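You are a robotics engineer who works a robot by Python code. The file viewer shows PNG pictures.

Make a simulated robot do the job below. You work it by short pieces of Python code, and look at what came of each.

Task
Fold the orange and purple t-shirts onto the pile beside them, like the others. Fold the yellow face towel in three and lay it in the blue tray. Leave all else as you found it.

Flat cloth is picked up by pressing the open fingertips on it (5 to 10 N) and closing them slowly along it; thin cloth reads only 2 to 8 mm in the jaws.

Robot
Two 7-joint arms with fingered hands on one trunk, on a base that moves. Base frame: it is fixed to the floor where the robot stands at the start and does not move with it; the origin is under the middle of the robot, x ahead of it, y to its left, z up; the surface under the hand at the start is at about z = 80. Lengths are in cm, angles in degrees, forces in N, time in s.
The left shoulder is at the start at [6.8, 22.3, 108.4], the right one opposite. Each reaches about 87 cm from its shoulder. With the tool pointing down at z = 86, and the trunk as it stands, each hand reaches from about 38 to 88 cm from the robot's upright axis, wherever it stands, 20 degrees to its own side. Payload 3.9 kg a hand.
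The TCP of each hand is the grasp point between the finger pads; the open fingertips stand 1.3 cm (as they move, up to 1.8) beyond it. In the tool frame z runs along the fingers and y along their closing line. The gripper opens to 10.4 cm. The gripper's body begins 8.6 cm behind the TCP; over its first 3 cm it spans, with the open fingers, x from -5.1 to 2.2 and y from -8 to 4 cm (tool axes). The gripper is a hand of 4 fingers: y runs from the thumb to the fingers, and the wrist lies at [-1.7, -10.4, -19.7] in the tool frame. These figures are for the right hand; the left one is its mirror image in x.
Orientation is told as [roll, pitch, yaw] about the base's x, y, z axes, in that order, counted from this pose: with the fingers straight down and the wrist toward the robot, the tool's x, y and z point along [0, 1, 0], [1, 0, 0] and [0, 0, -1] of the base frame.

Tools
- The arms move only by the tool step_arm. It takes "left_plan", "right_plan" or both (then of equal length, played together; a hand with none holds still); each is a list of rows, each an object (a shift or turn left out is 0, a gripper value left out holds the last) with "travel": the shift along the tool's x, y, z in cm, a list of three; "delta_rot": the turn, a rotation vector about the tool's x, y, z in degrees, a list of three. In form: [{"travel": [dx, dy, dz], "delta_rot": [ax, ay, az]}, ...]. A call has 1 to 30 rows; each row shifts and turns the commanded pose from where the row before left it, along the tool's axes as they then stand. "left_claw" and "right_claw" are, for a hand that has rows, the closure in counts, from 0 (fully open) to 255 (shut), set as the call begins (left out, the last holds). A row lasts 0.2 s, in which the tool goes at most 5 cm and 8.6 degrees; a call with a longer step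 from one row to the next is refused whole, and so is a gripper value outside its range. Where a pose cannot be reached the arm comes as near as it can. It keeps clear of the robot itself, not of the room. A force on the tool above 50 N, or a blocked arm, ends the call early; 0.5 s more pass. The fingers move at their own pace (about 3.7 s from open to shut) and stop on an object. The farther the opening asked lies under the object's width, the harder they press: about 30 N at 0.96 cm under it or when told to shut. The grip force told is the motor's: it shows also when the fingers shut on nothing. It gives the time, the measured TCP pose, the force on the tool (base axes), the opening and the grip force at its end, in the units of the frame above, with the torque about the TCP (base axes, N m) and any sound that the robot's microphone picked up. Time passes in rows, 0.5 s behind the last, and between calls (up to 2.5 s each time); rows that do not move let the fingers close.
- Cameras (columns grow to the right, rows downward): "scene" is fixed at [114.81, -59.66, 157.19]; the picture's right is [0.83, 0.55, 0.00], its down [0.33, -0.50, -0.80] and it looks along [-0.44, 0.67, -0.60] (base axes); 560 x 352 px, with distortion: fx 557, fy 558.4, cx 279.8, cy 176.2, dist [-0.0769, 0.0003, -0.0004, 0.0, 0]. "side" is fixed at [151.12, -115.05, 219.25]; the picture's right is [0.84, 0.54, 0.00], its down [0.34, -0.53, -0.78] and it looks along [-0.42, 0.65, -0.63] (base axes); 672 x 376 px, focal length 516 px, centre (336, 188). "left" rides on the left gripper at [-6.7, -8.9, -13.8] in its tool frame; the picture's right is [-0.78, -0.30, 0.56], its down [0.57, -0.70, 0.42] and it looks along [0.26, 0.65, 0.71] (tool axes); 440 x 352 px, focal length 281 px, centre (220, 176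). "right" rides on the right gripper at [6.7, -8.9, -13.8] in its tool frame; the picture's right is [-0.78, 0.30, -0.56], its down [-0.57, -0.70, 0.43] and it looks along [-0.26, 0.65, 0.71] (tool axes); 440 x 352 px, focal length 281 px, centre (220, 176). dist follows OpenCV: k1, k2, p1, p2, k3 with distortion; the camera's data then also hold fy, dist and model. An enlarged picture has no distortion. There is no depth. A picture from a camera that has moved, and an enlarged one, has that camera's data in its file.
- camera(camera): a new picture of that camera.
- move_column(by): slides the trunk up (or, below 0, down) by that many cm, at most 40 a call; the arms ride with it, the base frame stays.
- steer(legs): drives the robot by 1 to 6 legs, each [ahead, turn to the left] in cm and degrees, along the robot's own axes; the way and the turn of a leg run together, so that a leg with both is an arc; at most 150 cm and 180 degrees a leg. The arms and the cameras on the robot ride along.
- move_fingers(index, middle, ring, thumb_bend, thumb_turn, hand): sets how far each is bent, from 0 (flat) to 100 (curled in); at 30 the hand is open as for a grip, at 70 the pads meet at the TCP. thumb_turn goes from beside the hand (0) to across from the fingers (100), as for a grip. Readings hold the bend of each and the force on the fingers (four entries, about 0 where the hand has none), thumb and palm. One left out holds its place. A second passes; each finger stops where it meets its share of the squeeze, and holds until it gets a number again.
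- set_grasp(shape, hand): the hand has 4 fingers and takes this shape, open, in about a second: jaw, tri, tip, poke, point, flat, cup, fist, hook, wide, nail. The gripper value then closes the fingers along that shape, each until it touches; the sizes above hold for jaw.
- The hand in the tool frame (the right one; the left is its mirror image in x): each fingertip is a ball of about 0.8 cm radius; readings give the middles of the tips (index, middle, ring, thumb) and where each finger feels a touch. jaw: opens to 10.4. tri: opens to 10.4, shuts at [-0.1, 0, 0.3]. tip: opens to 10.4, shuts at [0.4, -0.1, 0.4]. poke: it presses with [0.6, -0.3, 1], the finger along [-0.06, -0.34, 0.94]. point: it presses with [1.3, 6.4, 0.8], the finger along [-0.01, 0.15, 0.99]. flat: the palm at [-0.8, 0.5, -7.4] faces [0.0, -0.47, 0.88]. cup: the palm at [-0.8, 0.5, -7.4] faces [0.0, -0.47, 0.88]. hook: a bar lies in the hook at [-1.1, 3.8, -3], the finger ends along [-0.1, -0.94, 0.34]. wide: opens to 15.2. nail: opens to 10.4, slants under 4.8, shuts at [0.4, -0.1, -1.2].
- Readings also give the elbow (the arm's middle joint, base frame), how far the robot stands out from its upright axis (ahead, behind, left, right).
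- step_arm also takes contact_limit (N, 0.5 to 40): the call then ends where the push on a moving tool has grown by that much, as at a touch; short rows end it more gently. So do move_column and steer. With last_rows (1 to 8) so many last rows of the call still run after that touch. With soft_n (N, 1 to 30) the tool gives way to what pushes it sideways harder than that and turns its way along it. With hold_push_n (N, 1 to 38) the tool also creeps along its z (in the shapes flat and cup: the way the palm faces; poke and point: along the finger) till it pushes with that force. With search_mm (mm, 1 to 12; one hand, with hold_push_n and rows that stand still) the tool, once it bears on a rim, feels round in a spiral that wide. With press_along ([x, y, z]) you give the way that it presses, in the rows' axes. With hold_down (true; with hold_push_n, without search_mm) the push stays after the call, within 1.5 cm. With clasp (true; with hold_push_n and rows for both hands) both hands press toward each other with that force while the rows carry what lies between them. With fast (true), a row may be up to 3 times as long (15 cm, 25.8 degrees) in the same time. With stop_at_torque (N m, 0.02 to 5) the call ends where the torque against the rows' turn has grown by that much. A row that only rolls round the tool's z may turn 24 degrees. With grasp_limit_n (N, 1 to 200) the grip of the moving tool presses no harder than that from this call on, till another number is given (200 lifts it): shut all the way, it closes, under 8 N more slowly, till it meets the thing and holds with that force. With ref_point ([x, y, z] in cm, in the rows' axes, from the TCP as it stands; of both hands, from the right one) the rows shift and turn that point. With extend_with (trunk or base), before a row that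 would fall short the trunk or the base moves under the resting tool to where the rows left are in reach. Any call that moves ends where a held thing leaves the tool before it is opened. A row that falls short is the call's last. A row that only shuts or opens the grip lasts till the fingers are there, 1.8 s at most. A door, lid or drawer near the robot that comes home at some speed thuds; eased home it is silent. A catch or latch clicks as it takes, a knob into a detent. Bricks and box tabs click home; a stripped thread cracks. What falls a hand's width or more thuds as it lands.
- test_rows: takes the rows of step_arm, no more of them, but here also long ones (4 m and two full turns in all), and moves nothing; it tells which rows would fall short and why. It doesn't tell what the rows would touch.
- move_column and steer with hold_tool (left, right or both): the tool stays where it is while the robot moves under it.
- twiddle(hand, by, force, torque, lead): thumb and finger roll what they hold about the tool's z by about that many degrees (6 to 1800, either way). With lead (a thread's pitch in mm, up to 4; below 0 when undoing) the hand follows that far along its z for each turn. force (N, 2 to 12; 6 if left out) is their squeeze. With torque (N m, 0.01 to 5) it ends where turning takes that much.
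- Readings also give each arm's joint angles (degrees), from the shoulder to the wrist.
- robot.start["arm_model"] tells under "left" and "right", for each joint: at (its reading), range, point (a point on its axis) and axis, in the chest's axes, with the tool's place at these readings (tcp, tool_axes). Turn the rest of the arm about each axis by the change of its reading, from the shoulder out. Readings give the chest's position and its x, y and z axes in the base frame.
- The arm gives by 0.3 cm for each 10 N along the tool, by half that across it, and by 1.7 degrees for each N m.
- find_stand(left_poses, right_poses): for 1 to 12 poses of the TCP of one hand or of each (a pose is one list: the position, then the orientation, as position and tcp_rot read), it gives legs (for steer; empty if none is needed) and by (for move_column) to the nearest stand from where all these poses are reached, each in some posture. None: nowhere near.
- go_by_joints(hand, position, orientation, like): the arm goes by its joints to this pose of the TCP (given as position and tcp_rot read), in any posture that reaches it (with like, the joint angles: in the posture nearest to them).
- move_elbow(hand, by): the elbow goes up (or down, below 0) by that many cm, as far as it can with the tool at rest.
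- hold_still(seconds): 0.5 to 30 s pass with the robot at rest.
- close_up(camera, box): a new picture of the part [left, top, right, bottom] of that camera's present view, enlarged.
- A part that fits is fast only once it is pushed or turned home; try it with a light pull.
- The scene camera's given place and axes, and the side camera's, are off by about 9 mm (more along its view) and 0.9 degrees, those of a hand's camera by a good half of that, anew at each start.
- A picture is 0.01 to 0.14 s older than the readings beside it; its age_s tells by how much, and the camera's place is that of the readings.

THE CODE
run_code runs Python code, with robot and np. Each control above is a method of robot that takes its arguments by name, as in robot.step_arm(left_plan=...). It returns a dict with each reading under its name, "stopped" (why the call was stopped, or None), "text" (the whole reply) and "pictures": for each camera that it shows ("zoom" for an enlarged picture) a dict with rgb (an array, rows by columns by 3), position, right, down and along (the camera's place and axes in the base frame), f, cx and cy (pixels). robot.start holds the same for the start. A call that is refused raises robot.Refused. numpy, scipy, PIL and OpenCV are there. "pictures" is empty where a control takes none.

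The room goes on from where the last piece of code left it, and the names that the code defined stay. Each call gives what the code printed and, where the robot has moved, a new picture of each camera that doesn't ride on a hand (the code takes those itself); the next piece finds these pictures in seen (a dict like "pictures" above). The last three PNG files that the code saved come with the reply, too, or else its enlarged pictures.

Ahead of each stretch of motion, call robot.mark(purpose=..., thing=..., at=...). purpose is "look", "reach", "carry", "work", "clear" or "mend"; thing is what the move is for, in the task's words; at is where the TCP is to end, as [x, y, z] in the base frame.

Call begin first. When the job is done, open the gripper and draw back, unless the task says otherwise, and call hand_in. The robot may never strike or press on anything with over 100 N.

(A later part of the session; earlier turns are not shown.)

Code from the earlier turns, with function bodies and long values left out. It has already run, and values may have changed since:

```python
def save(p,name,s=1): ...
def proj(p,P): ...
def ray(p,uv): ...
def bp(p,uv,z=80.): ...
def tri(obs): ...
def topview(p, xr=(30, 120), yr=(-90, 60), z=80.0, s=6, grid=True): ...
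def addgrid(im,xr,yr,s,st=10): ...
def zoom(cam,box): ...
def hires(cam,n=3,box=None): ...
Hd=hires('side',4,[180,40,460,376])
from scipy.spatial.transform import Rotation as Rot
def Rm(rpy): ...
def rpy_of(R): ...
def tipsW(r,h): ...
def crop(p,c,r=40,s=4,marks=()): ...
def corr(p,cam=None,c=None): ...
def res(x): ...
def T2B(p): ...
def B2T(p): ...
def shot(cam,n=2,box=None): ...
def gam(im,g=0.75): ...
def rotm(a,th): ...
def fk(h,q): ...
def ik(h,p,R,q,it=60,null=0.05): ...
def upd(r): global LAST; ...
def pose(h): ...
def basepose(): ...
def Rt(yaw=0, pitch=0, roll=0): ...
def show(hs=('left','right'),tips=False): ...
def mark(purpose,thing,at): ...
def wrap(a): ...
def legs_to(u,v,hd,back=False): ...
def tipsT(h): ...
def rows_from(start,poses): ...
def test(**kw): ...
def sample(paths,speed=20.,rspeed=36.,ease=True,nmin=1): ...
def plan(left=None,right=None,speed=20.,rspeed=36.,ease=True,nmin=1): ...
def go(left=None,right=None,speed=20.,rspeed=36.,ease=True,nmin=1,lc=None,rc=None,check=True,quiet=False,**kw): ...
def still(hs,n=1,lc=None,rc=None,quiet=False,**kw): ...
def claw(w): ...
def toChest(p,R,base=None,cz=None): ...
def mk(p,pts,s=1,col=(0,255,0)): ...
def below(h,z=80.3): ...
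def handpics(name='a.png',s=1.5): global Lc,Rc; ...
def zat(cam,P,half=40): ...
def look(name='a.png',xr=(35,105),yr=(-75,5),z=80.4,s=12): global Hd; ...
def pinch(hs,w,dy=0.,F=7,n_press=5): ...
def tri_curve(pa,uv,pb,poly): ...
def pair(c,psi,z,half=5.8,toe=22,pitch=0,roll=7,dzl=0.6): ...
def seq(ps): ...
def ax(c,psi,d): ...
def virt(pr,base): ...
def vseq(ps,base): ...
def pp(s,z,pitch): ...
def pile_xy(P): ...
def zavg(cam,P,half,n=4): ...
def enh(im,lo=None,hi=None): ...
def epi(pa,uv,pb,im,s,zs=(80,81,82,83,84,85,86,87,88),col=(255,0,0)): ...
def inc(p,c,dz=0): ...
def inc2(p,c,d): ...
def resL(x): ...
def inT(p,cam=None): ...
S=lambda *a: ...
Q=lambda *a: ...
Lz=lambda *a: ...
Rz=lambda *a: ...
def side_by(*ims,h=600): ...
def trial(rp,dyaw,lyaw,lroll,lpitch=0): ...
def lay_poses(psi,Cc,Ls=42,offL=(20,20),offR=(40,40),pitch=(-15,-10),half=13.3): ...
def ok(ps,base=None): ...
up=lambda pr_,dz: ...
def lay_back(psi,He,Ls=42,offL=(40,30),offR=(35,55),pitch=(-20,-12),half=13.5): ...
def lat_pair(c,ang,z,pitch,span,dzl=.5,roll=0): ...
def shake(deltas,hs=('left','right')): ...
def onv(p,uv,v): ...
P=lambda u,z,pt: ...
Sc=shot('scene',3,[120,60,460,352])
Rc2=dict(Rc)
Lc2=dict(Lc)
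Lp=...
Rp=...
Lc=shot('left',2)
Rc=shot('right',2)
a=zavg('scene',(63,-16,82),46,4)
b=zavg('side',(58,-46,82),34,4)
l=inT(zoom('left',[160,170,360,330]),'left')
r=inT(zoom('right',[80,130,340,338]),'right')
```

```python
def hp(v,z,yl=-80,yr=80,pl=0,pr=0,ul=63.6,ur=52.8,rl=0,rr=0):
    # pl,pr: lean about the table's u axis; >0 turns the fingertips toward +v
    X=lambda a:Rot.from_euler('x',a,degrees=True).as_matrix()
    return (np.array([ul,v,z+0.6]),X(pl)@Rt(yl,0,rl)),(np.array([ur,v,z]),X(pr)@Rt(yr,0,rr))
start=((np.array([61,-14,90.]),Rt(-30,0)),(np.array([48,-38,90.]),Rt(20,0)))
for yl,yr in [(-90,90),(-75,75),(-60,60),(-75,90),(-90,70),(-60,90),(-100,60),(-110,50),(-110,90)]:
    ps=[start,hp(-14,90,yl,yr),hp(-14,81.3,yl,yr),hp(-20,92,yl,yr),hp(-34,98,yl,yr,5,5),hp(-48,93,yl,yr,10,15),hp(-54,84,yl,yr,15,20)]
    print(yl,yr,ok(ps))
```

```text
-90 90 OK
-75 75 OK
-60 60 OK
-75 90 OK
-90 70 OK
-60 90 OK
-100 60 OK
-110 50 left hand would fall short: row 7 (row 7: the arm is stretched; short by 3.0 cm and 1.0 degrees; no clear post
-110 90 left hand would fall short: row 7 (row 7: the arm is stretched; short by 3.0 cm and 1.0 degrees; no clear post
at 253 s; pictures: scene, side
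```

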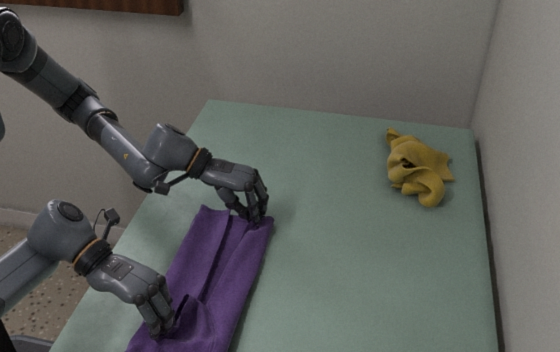

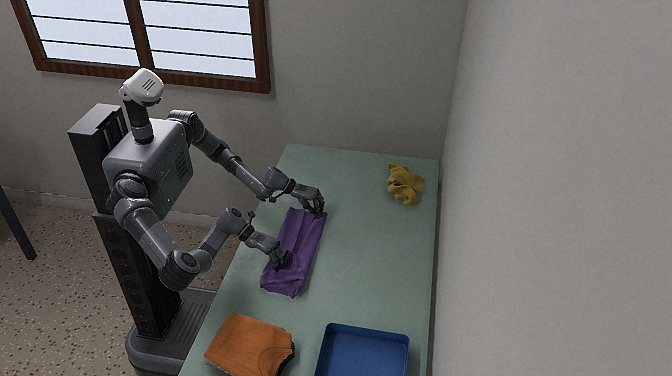

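```python
for ul in (62,60,58,56,54):
    ps=[start,hp(-14,90,-90,90,ul=ul),hp(-14,81.3,-90,90,ul=ul)]
    print(ul,ok(ps))
# own clearance estimate: camera of each hand against the other's hand box and wrist
def handpts(h,p,R):
    sx=1 if h=='right' else -1
    pts=[]
    for x in np.linspace(-5.1,2.5,5):
        for y,z in [(1,0.5),(3,-2),(5,-5),(5.5,-8),(4,-10),(1,-12),(-3,-12),(-5,-9),(-4,-5),(-2,-1),(-3,-15),(-8,-13)]:
            pts.append([sx*x,y,z])
    cam=np.array([sx*6.7,-8.9,-13.8]); wr=np.array([sx*-1.7,-10.4,-19.7])
    return p+np.array(pts)@R.T,p+R@cam,p+R@wr
def clear(pr_):
    a,ca,wa=handpts('left',*pr_[0]); b,cb,wb=handpts('right',*pr_[1])
    dd=lambda A,B:np.linalg.norm(np.atleast_2d(A)[:,None]-np.atleast_2d(B)[None],axis=-1).min()
    return np.round([dd(a,b),dd(ca,b),dd(cb,a),dd(ca,cb),dd(wa,wb)],1)
for yl,yr in [(-90,90),(-75,75),(-60,60),(-75,90),(-90,70),(-100,70)]:
    print(yl,yr,clear(hp(-14,82,yl,yr)),clear(hp(-54,84,yl,yr,15,20)))
```

```text
62 OK
60 OK
58 OK
56 OK
54 OK
-90 90 [ 3.3  6.6 16.1 20.8 23.4] [ 3.2  7.3 16.3 22.  25.1]
-75 75 [ 1.3  5.5 18.2 17.5 23.6] [ 1.2  5.8 18.6 18.6 25.3]
-60 60 [ 0.8  4.  18.  13.9 22.5] [ 1.2  4.1 18.7 14.8 24.2]
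-75 90 [ 2.   5.3 17.  18.  22.4] [ 2.3  5.7 17.3 19.2 24.2]
-90 70 [ 2.2  7.3 18.  20.1 25.3] [ 2.5  7.9 18.2 21.2 26.9]
-100 70 [ 3.   8.5 17.5 22.  26. ] [ 3.1  8.9 17.5 23.  27.5]
at 253 s; pictures: scene, side
```

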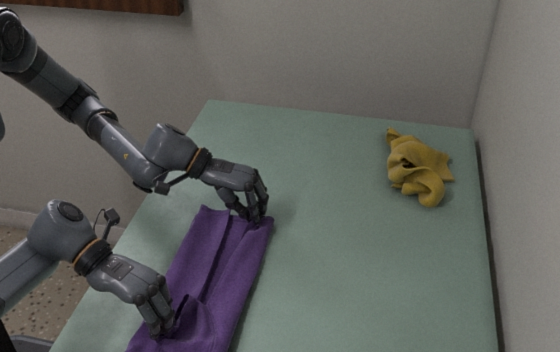

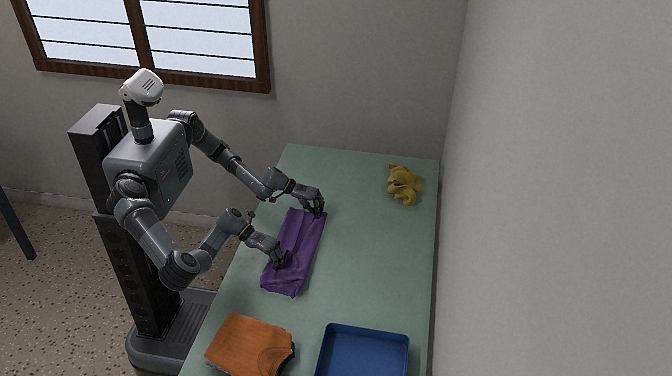

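```python
mark('clear','purple t-shirt: let go of the side flap',(51.8,-44.8,83))
Lp=[(np.array([62.3,-16.2,83.0]),Rt(0,-15)),(np.array([60.6,-16.2,82.9]),Rt(0,-2))]
Rp=[(np.array([54.2,-45.4,83.4]),Rt(-18,-10)),(np.array([51.9,-44.8,82.9]),Rt(-18,6))]
go(left=Lp,right=Rp,speed=4,nmin=7,lc=claw(2.8),rc=claw(2.8))
mark('reach','purple t-shirt: hem corners',(52.8,-16,90))
hv=hp(-13.5,89,-90,90,rl=-5,ul=64.2,ur=52.6)
Lp=[(np.array([60.3,-15.5,86.5]),Rt(-8,0)),(np.array([63,-13.5,90.]),Rt(-50,0,-3)),hv[0]]
Rp=[(np.array([50.6,-43.5,87.]),Rt(-10,4)),(np.array([50.5,-31,91.]),Rt(40,0)),(hv[1][0]+[0,-2,0],hv[1][1])]
go(left=Lp,right=Rp,speed=20,rspeed=40,lc=claw(4.),rc=claw(4.))
look('a.png',xr=(40,80),yr=(-65,0),z=80.4,s=16)
Lc=shot('left',2); Rc=shot('right',2)
save(np.hstack([enh(Lc['rgb']),enh(Rc['rgb'])]),'c.png',1)
a=zavg('scene',(60,-25,84),115,3); save(enh(a['rgb']),'b.png',1.6)
```

```text
t 254.7 stopped None base [  5.2 -36.9  -0.2] chest z 116.49
  left [ 60.6  -16.22  82.87] rpy [ 0.1 -2.   0.3] F [0. 0. 0.] w 2.74 g 0.1 ff [0.1, 0.1, 0.0, 0.0, 0.0, 0.0] q [ 12.  45. -32. 118.  16. -72.  49.] elb [21.  4. 96.]
  right [ 51.86 -44.88  82.94] rpy [ -0.5   5.8 -18.1] F [0.5 0.4 0.5] w 2.69 g 0.1 ff [0.1, 0.0, 0.0, 0.0, 0.0, 0.0] q [ 60.  55. -87. 130.  32. -87. 112.] elb [ 35. -77. 110.]
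t 258.4 stopped None base [  5.2 -36.9  -0.2] chest z 116.32
  left [ 64.19 -13.52  89.62] rpy [ -4.8   0.  -90.4] F [-0.1  0.   0.4] w 3.89 g 0.0 ff [0.1, 0.0, 0.1, 0.1, 0.1, 0.1] q [ 43.  49. -26.  82.  96. -92. -60.] elb [ 33.   4. 105.]
  right [ 52.58 -15.47  89.15] rpy [ 0.1 -0.5 89.9] F [0.2 0.5 0.1] w 4.02 g 0.1 ff [0.0, 0.0, 0.1, 0.0, 0.1, 0.0] q [ 85.  22. -84.  92.  90. -41.  -5.] elb [ 43. -59. 116.]
at 258 s; pictures: scene, side, a.png, c.png, b.png
```

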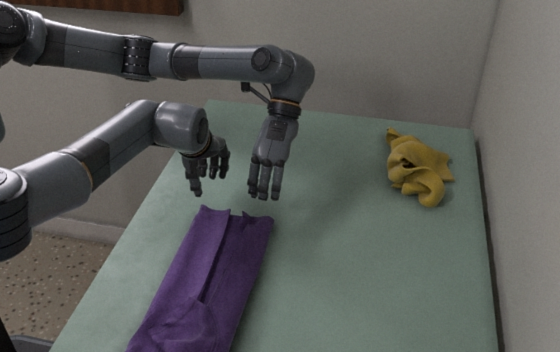

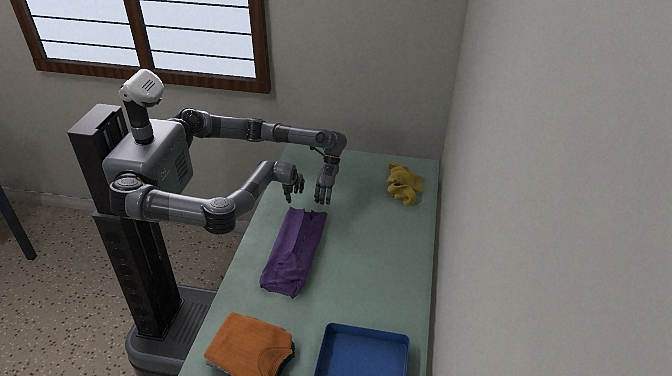

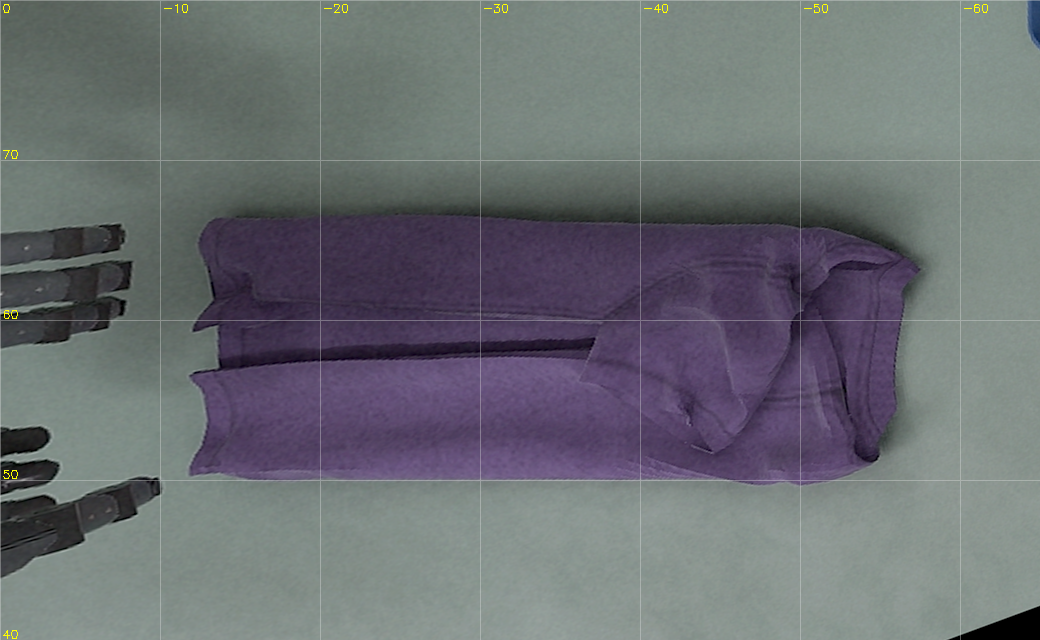

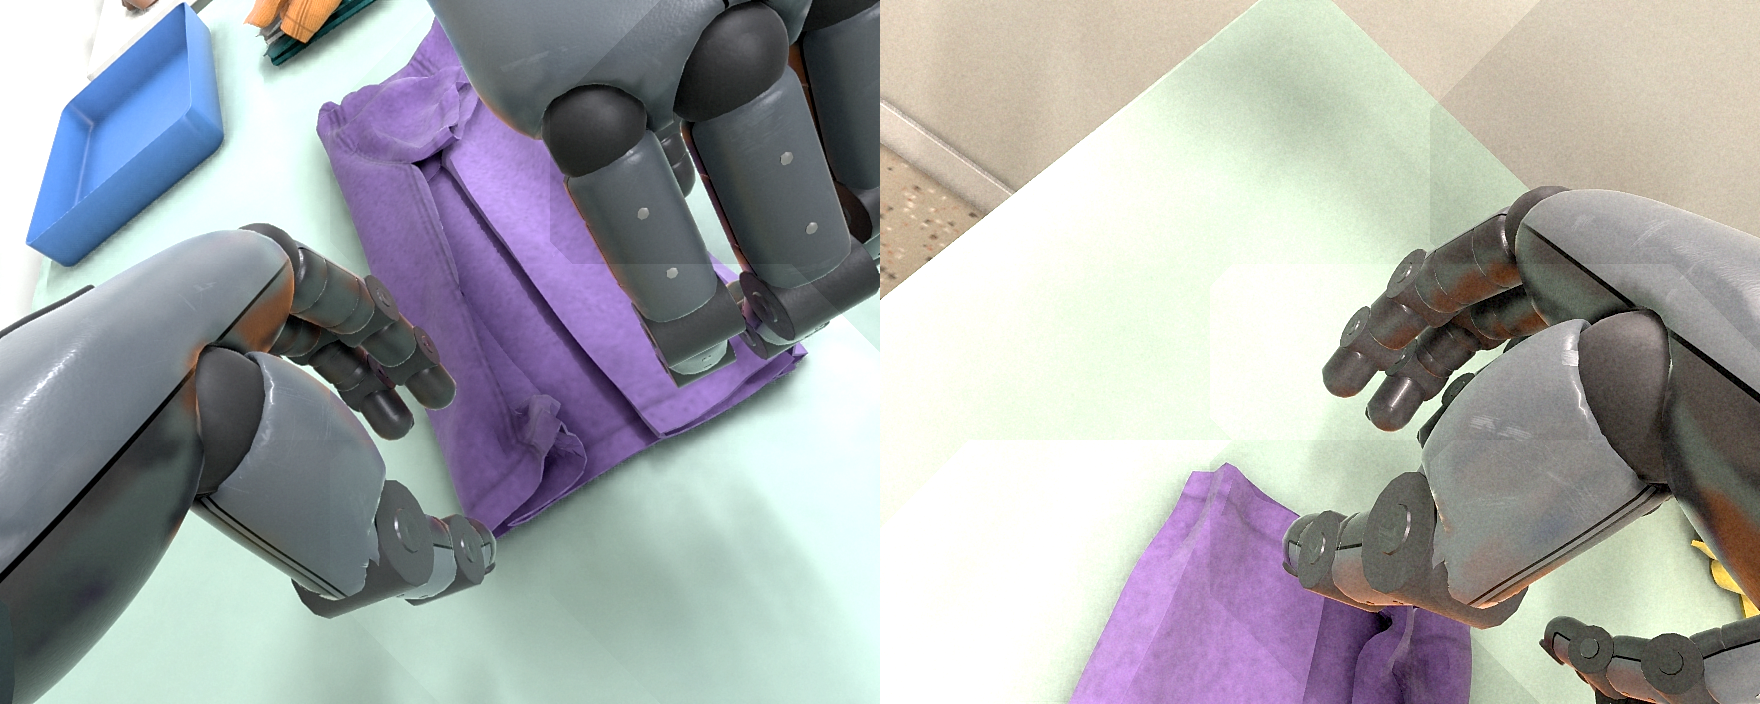

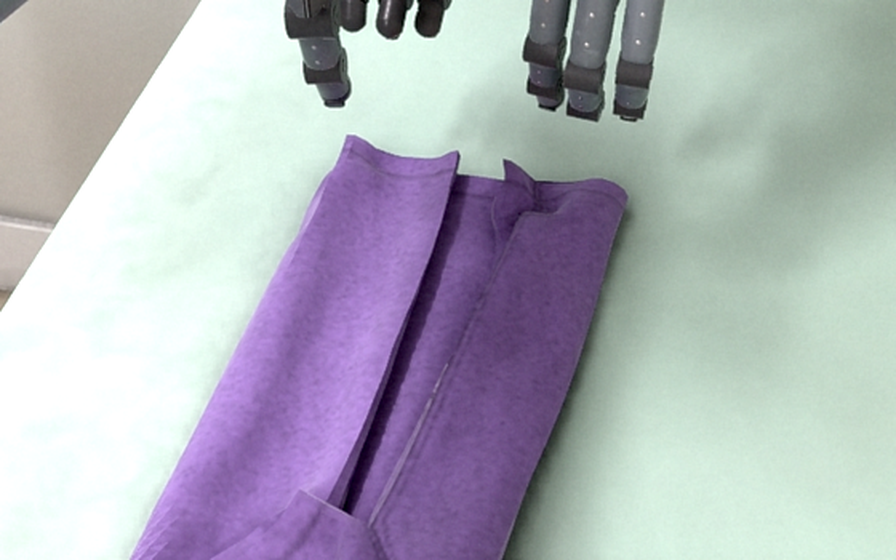

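```python
Rc2=dict(Rc); Rc2['rgb']=enh(Rc['rgb']); Lc2=dict(Lc); Lc2['rgb']=enh(Lc['rgb'])
save(np.hstack([topview(Lc2,xr=(46,72),yr=(-30,-5),s=30,z=80.6),topview(Rc2,xr=(46,72),yr=(-30,-5),s=30,z=80.6)]),'c.png')
l=inT(zoom('left',[200,140,420,316]),'left'); save(enh(l['rgb']),'b.png',2)
print(Lc['position'],Rc['position']); print(tipsT('left'),tipsT('right'))
```

```text
[ 58.22  -4.59 104.76] [ 45.65 -24.51 102.27]
[[ 63.22 -16.36  89.31]
 [ 65.25 -16.4   89.17]
 [ 67.33 -16.34  89.36]
 [ 64.2  -10.59  89.37]] [[ 51.75 -12.68  88.73]
 [ 53.73 -12.63  88.75]
 [ 55.78 -12.6   89.2 ]
 [ 52.64 -18.38  88.93]]
at 258 s; pictures: c.png, b.png
```

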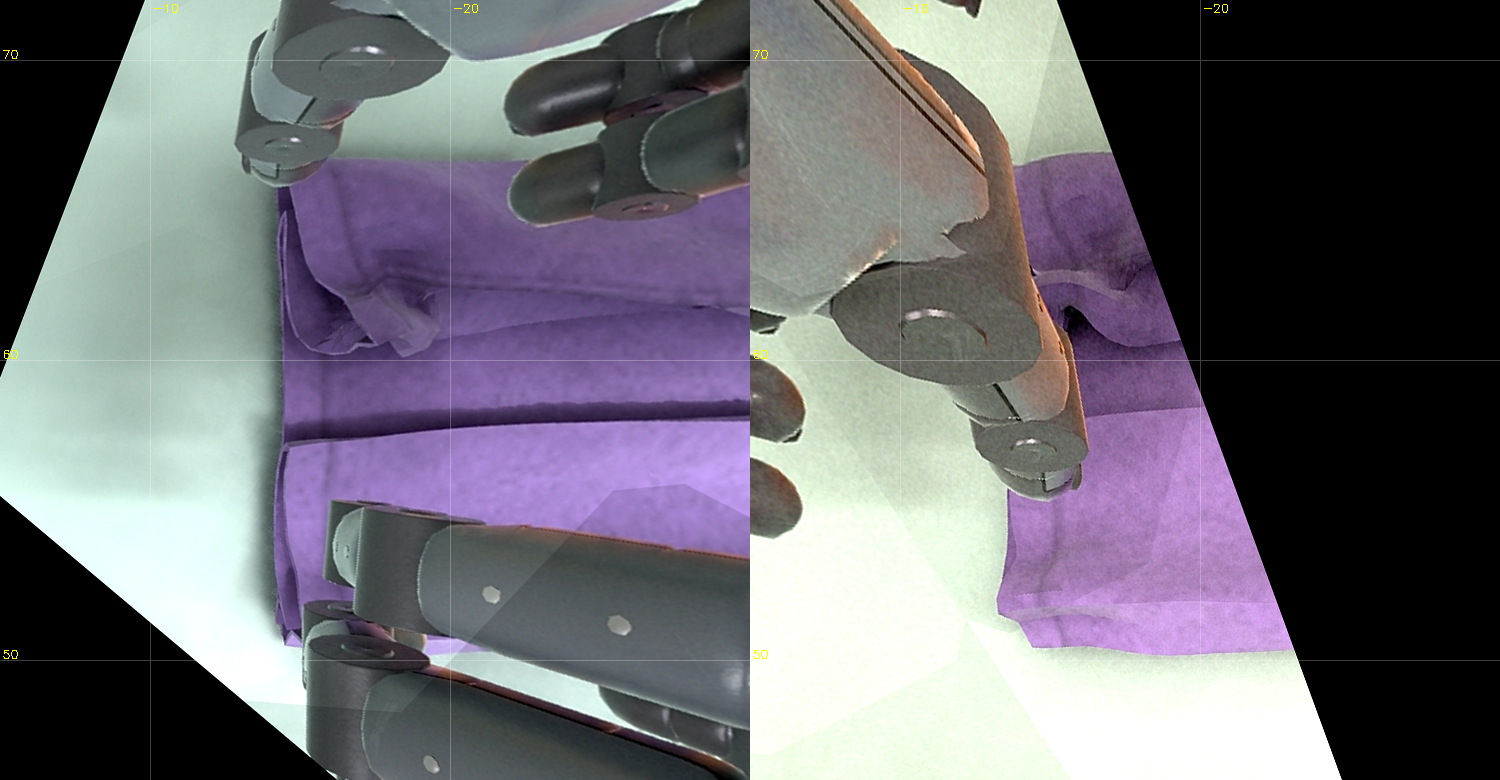

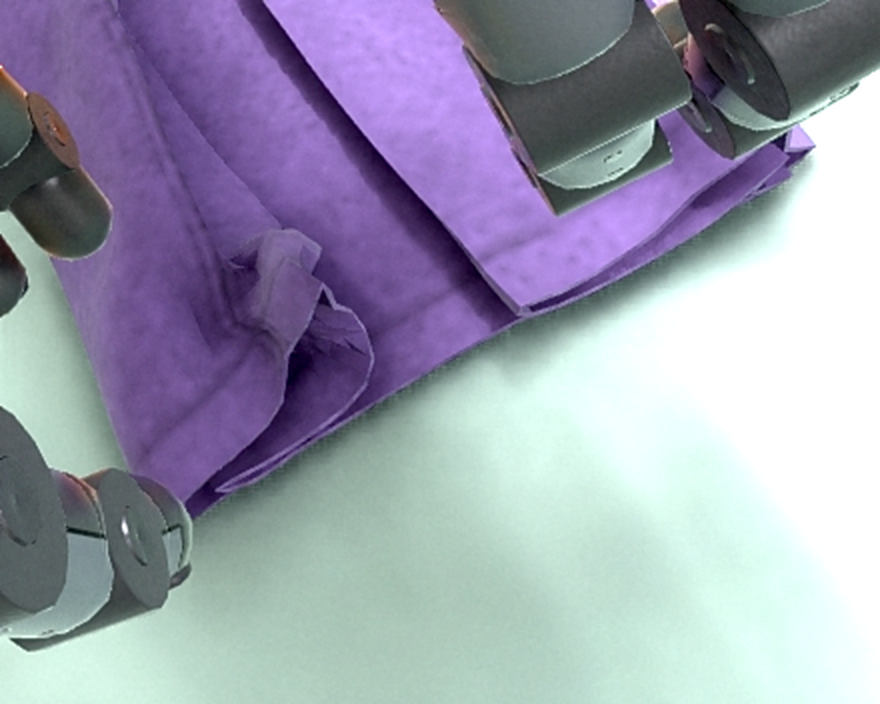

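```python
H_=lambda v,z,pl=0,pr=0:hp(v,z,-90,90,pl,pr,ul=63.6,ur=53.0,rl=-5)
arc=[H_(-18.4,84.8,-5,-5),H_(-20.5,89.5,-10,-10),H_(-26,95.3,-8,-8),H_(-35,98.3,2,2),H_(-44,95.7,12,12),H_(-49.5,90.3,20,20),H_(-52,85.4,24,24)]
print(ok([H_(-16.6,82)]+arc),[clear(a) for a in (arc[1],arc[-1])])
mark('reach','purple t-shirt: hem corners',(53,-16.6,81.5))
go(**seq([H_(-16.6,85),H_(-16.6,82.0)]),speed=12,lc=claw(3.),rc=claw(3.))
pinch(('left','right'),3.0,dy=dict(left=1.4,right=-1.4),F=6)
mark('work','purple t-shirt: fold in half',(53,-52,85.4))
go(**seq(arc[:2]),speed=12)
Lc=shot('left',2); Rc=shot('right',2)
save(np.hstack([enh(Lc['rgb']),enh(Rc['rgb'])]),'c.png',1)
a=zavg('scene',(60,-25,84),115,3); save(enh(a['rgb']),'b.png',1.6)
```

```text
OK [array([ 3.2,  6.9, 16.6, 21.3, 24.1]), array([ 3.2,  7.1, 16.7, 21.6, 24.4])]
t 259.8 stopped None base [  5.2 -36.9  -0.2] chest z 116.46
  left [ 63.57 -16.6   82.59] rpy [ -5.3  -0.1 -90. ] F [-0.1  0.   0.9] w 3.17 g 0.1 ff [0.0, 0.0, 0.0, 0.0, 0.0, 0.1] q [ 40.  43. -30.  80.  91. -86. -62.] elb [ 33.   2. 102.]
  right [ 53.08 -16.6   81.97] rpy [ 0.   0.1 90. ] F [ 0.3 -0.   0.4] w 2.91 g 0.0 ff [0.0, 0.0, 0.0, 0.0, 0.0, 0.0] q [ 80.  19. -89.  88.  86. -36.  -8.] elb [ 43. -58. 113.]
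left pressed [ 63.58 -16.62  82.17] [ 0.5 -0.3  4.5]
right pressed [ 53.02 -16.64  81.44] [0.5 0.9 3.7]
t 263.2 stopped None base [  5.2 -36.9  -0.1] chest z 116.45
  left [ 63.47 -17.98  82.14] rpy [ -5.2  -0.1 -89.9] F [-0.1  0.5  5.3] w 0.0 g 29.6 ff [0.1, 0.0, 0.0, 0.0, 0.1, 0.1] q [ 40.  42. -30.  80.  90. -85. -61.] elb [ 33.   1. 102.]
     tips [[-0.7, 0.17, 0.45], [1.04, 0.18, 0.35], [2.92, 0.15, 0.0], [0.09, -1.12, 0.46]] [70.0, 71.0, 72.0, 70.0, 100.0]
  right [ 53.01 -17.93  81.53] rpy [-0.1 -0.2 89.9] F [0.5 1.1 6.5] w 0.0 g 30.5 ff [0.0, 0.0, 0.0, 0.0, 0.0, 0.1] q [ 79.  22. -89.  90.  86. -36.  -8.] elb [ 43. -60. 112.]
     tips [[0.69, 0.8, 0.47], [-1.07, 0.52, 0.55], [-2.85, -0.01, -0.08], [-0.14, -0.96, 0.38]] [69.0, 70.0, 72.0, 70.0, 100.0]
t 264.8 stopped None base [  5.2 -36.9  -0.2] chest z 116.82
  left [ 63.69 -20.49  89.79] rpy [ -4.9  -9.8 -90. ] F [-0.   0.4  0.4] w 0.0 g 30.0 ff [0.0, 0.1, 0.0, 0.1, 0.0, 0.0] q [ 40.  43. -23.  84.  98. -87. -57.] elb [ 33.   2. 103.]
  right [ 53.1  -20.56  89.16] rpy [ 0.  10.4 90.1] F [ 0.2 -0.2  0.8] w 0.0 g 30.3 ff [0.0, 0.0, 0.1, 0.1, 0.1, 0.0] q [ 88.  25. -86.  94.  92. -51.  -5.] elb [ 43. -60. 118.]
at 267 s; pictures: scene, side, c.png, b.png
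```

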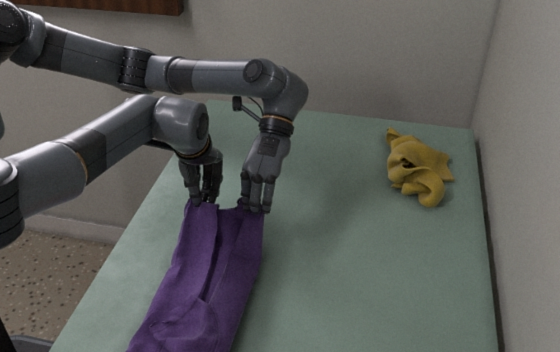

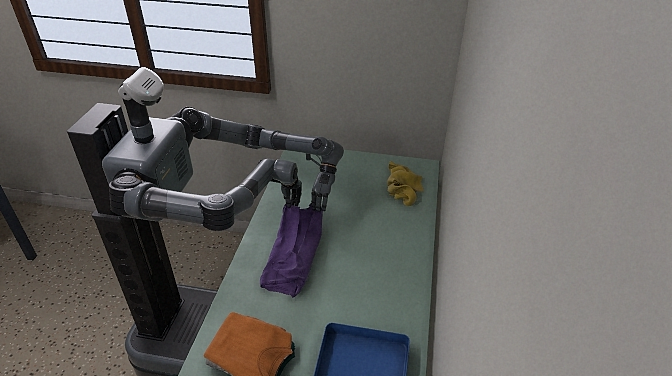

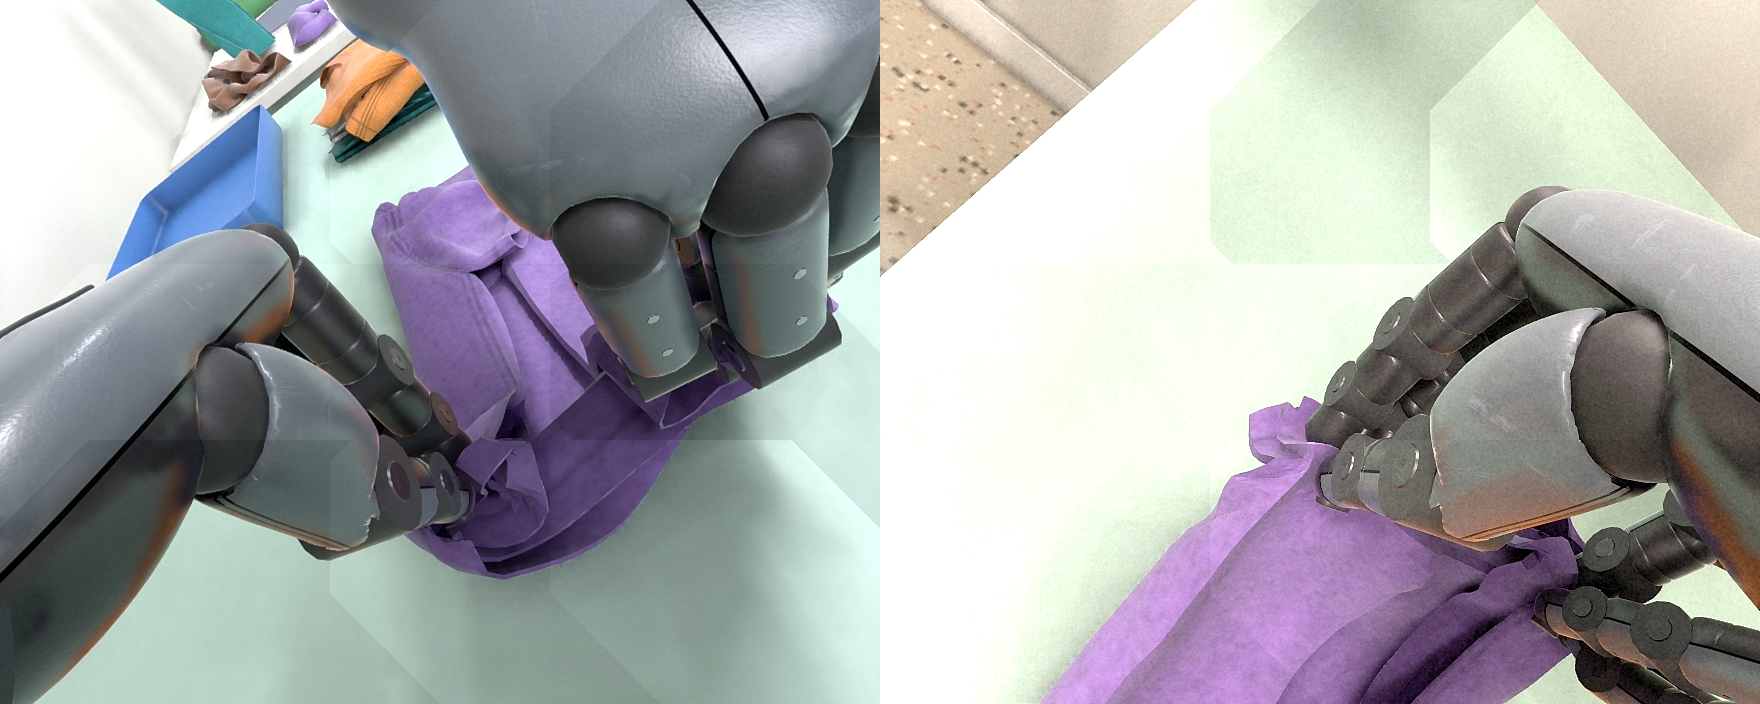

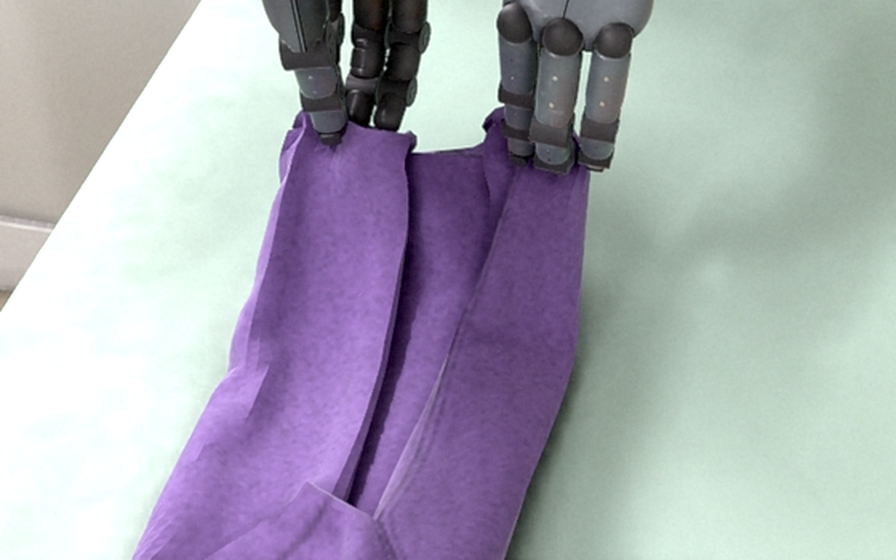

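```python
go(**seq(arc[2:-1]+[H_(-51.2,87.0,23,23)]),speed=16)
look('a.png',xr=(40,80),yr=(-65,-15),z=80.6,s=18)
Lc=shot('left',2); Rc=shot('right',2)
save(np.hstack([enh(Lc['rgb']),enh(Rc['rgb'])]),'c.png',1)
a=zavg('side',(58,-46,84),55,3); save(enh(a['rgb']),'b.png',1.5)
```

```text
t 270.9 stopped None base [  5.2 -36.9  -0.2] chest z 116.45
  left [ 63.48 -51.21  87.52] rpy [ -5.1  23.  -89.9] F [ 0.4 -0.8 -0.8] w 0.0 g 30.2 ff [0.1, 0.0, 0.0, 0.1, 0.1, 0.0] q [ 80.  -3. -59.  42.  78. -81. -32.] elb [ 41. -26. 112.]
  right [ 52.95 -51.27  86.91] rpy [  0.2 -22.8  89.7] F [ 0.9  1.2 -0.2] w 0.0 g 30.2 ff [0.1, 0.0, 0.0, 0.1, 0.0, 0.1] q [ 46.  78. -58. 109. 142. -48. -80.] elb [ 27. -85. 114.]
at 274 s; pictures: scene, side, a.png, c.png, b.png
```

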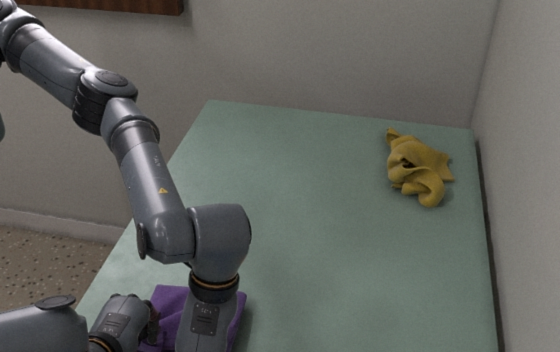

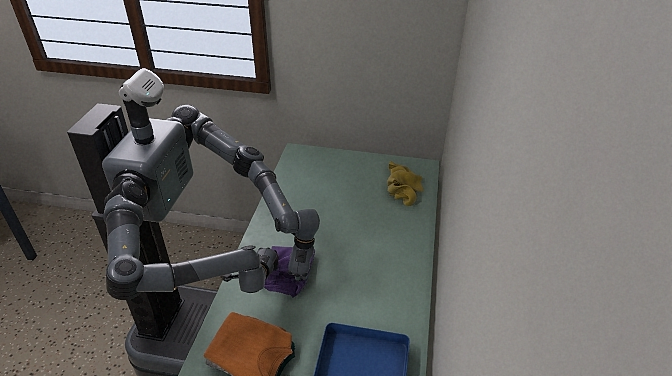

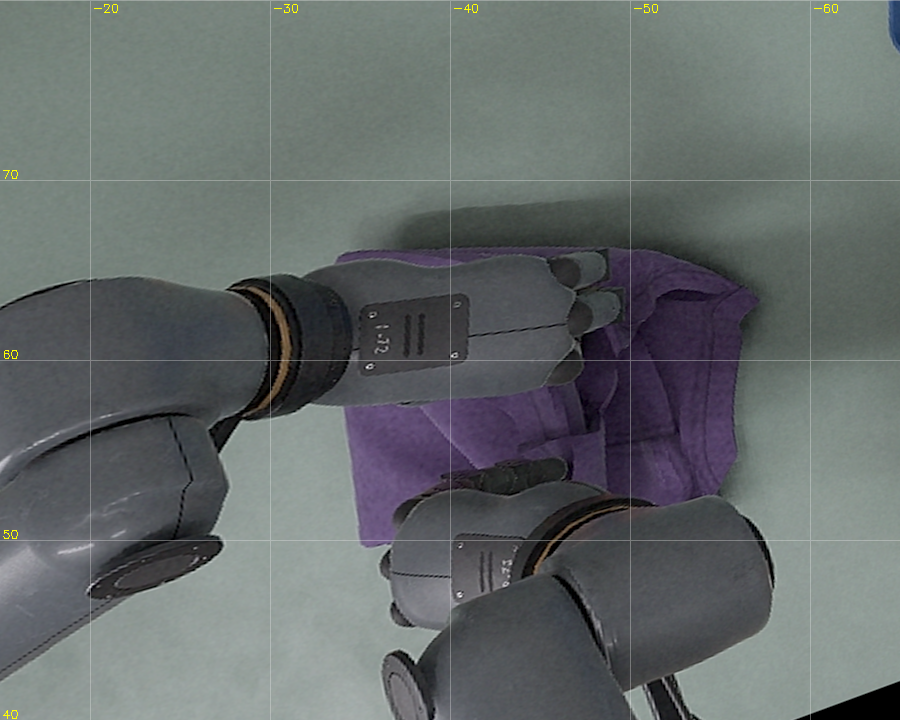

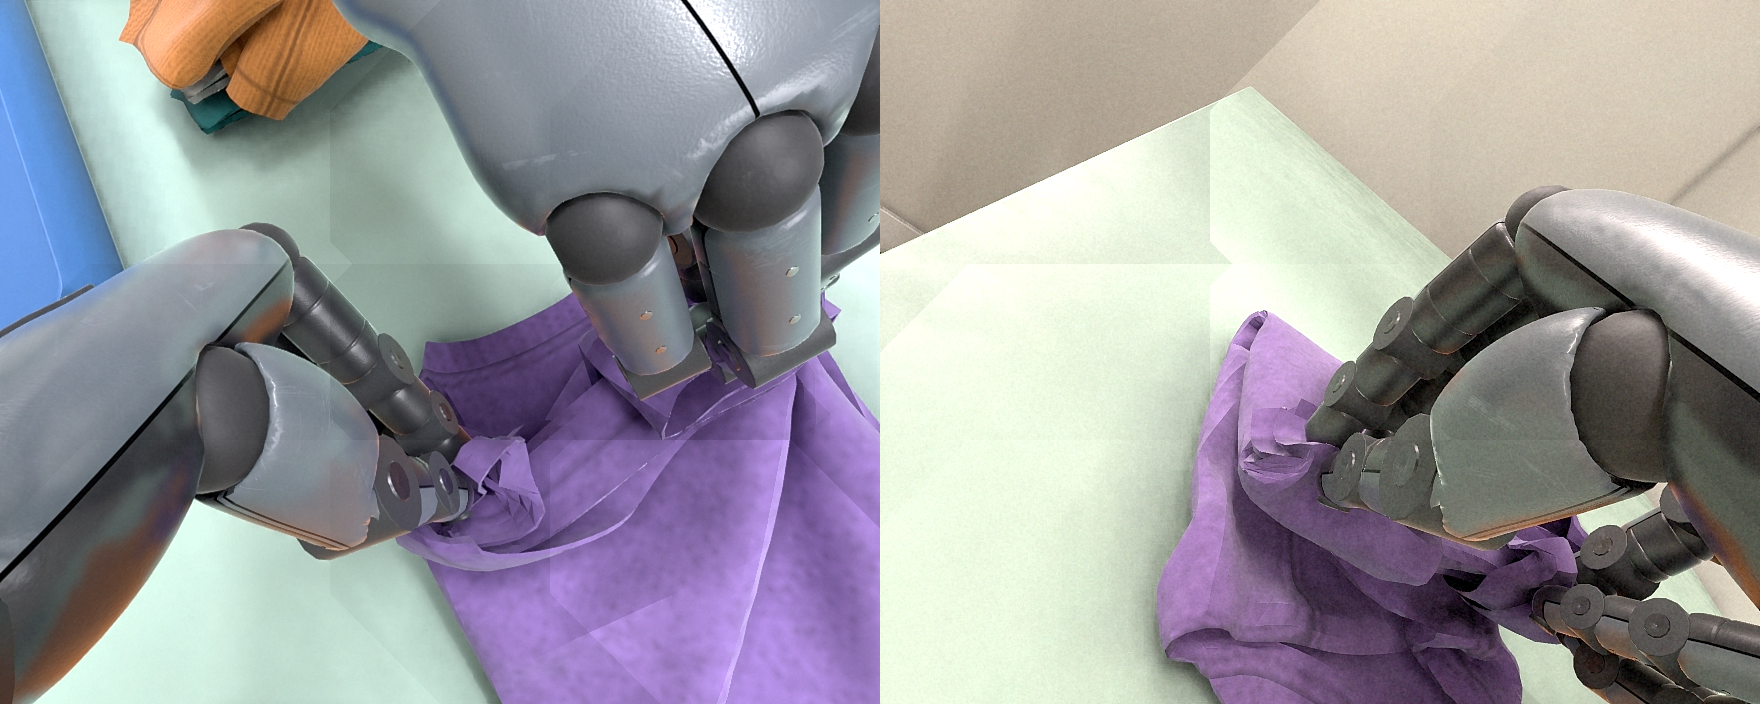

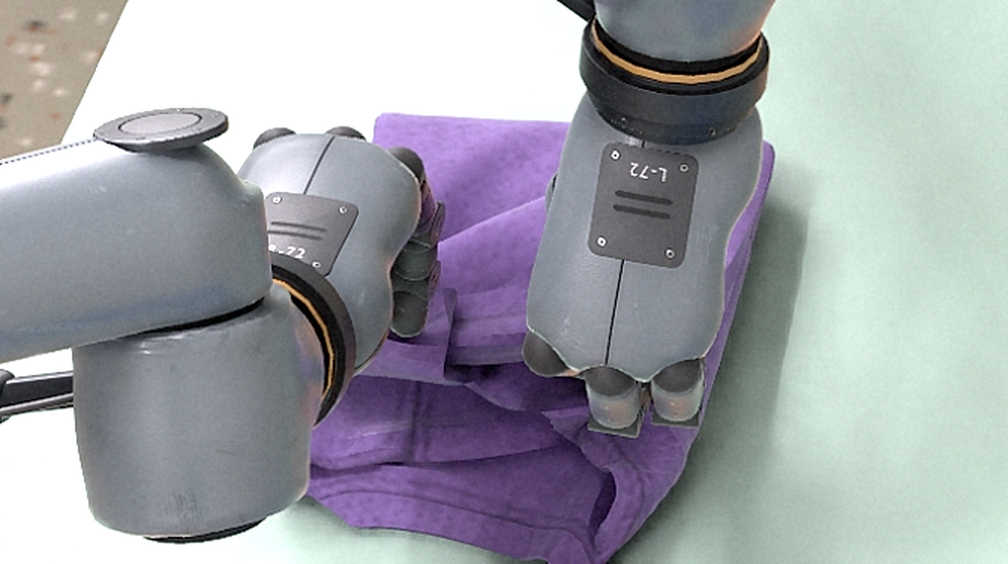

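```python
def H2(v,z,l,dv=-1.3):
    a=H_(v,z,l,l); return ((a[0][0]+[0,dv,0],a[0][1]),a[1])
p1=[H2(-51.8,84.6,20)]
p2=[H2(-53.2,83.9,8),H2(-55.6,83.5,-4)]
p3=[H2(-56.5,87.5,-4)]
print(ok(p1+p2+p3))
go(**seq(p1),speed=8)
mark('clear','purple t-shirt: let go of the hem',(53,-55.6,83.5))
go(**seq(p2),speed=4,nmin=7,lc=claw(2.8),rc=claw(2.8))
mark('reach','purple t-shirt: middle of the folded shirt',(57.5,-46.5,89))
Lp=[p3[0][0],(np.array([66,-45,94.]),Rt(-75,0,-5)),(np.array([68,-33,95.]),Rt(-45,0,-5)),(np.array([68,-24,93.]),Rt(-15,0,-5))]
Rp=[p3[0][1],(np.array([53,-55,89.5]),Rt(90,0)),(np.array([55,-51,90.]),Rt(90,0)),(np.array([57.3,-46.5,89.]),Rt(90,0))]
rows,S=plan(Lp,Rp,20,40,True,1)
print(np.min([clear((a,b)) for a,b in zip(S['left'],S['right'])],0))
go(left=Lp,right=Rp,speed=20,rspeed=40,lc=claw(3.2),rc=claw(6))
look('a.png',xr=(40,80),yr=(-65,-15),z=81.5,s=18)
Lc=shot('left',2); Rc=shot('right',2)
save(np.hstack([enh(Lc['rgb']),enh(Rc['rgb'])]),'c.png',1)
a=zavg('side',(58,-46,84),55,3); save(enh(a['rgb']),'b.png',1.5)
```

```text
OK
t 275.8 stopped None base [  5.2 -36.9  -0.2] chest z 116.46
  left [ 63.65 -53.07  85.13] rpy [ -5.   19.9 -90.2] F [ 0.4 -0.7 -0.2] w 0.0 g 29.9 ff [0.0, 0.0, 0.0, 0.0, 0.0, 0.1] q [ 83.  -8. -64.  31.  87. -74. -38.] elb [ 39. -28. 112.]
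  right [ 53.   -51.72  84.58] rpy [ -0.2 -20.4  90.2] F [ 1.   0.8 -0.4] w 0.0 g 29.9 ff [0.1, 0.0, 0.0, 0.0, 0.0, 0.1] q [ 46.  76. -61. 108. 139. -48. -80.] elb [ 27. -85. 114.]
t 277.7 stopped None base [  5.2 -36.9  -0.2] chest z 116.52
  left [ 63.58 -56.94  84.2 ] rpy [ -5.1  -3.6 -90.2] F [0.  0.1 0.5] w 3.02 g 0.1 ff [0.0, 0.0, 0.1, 0.1, 0.0, 0.0] q [ 73.   3. -61.  47.  95. -59. -43.] elb [ 41. -22. 109.]
  right [ 52.96 -55.64  83.53] rpy [ 0.1  3.9 90.1] F [0.2 0.  0.5] w 3.09 g 0.0 ff [0.1, 0.0, 0.0, 0.0, 0.0, 0.1] q [ 59.  79. -74. 116. 110. -49. -53.] elb [ 28. -84. 117.]
[ 3.1  5.8 16.4 20.2 22.9]
t 281.0 stopped None base [  5.2 -36.9  -0.2] chest z 116.54
  left [ 67.88 -23.91  92.78] rpy [ -5.5  -0.1 -14.9] F [-0.1  0.2 -0.1] w 3.26 g 0.0 ff [0.0, 0.0, 0.0, 0.0, 0.0, 0.1] q [ 56.  63. -60. 111.  53. -57.  53.] elb [ 33.   7. 112.]
  right [ 57.38 -46.45  89.  ] rpy [ 0.   0.3 89.9] F [0.3 0.2 0.1] w 5.74 g 0.2 ff [0.0, 0.1, 0.1, 0.0, 0.0, 0.0] q [ 68.  67. -73. 110. 111. -51. -43.] elb [ 34. -80. 117.]
at 281 s; pictures: scene, side, a.png, c.png, b.png
```

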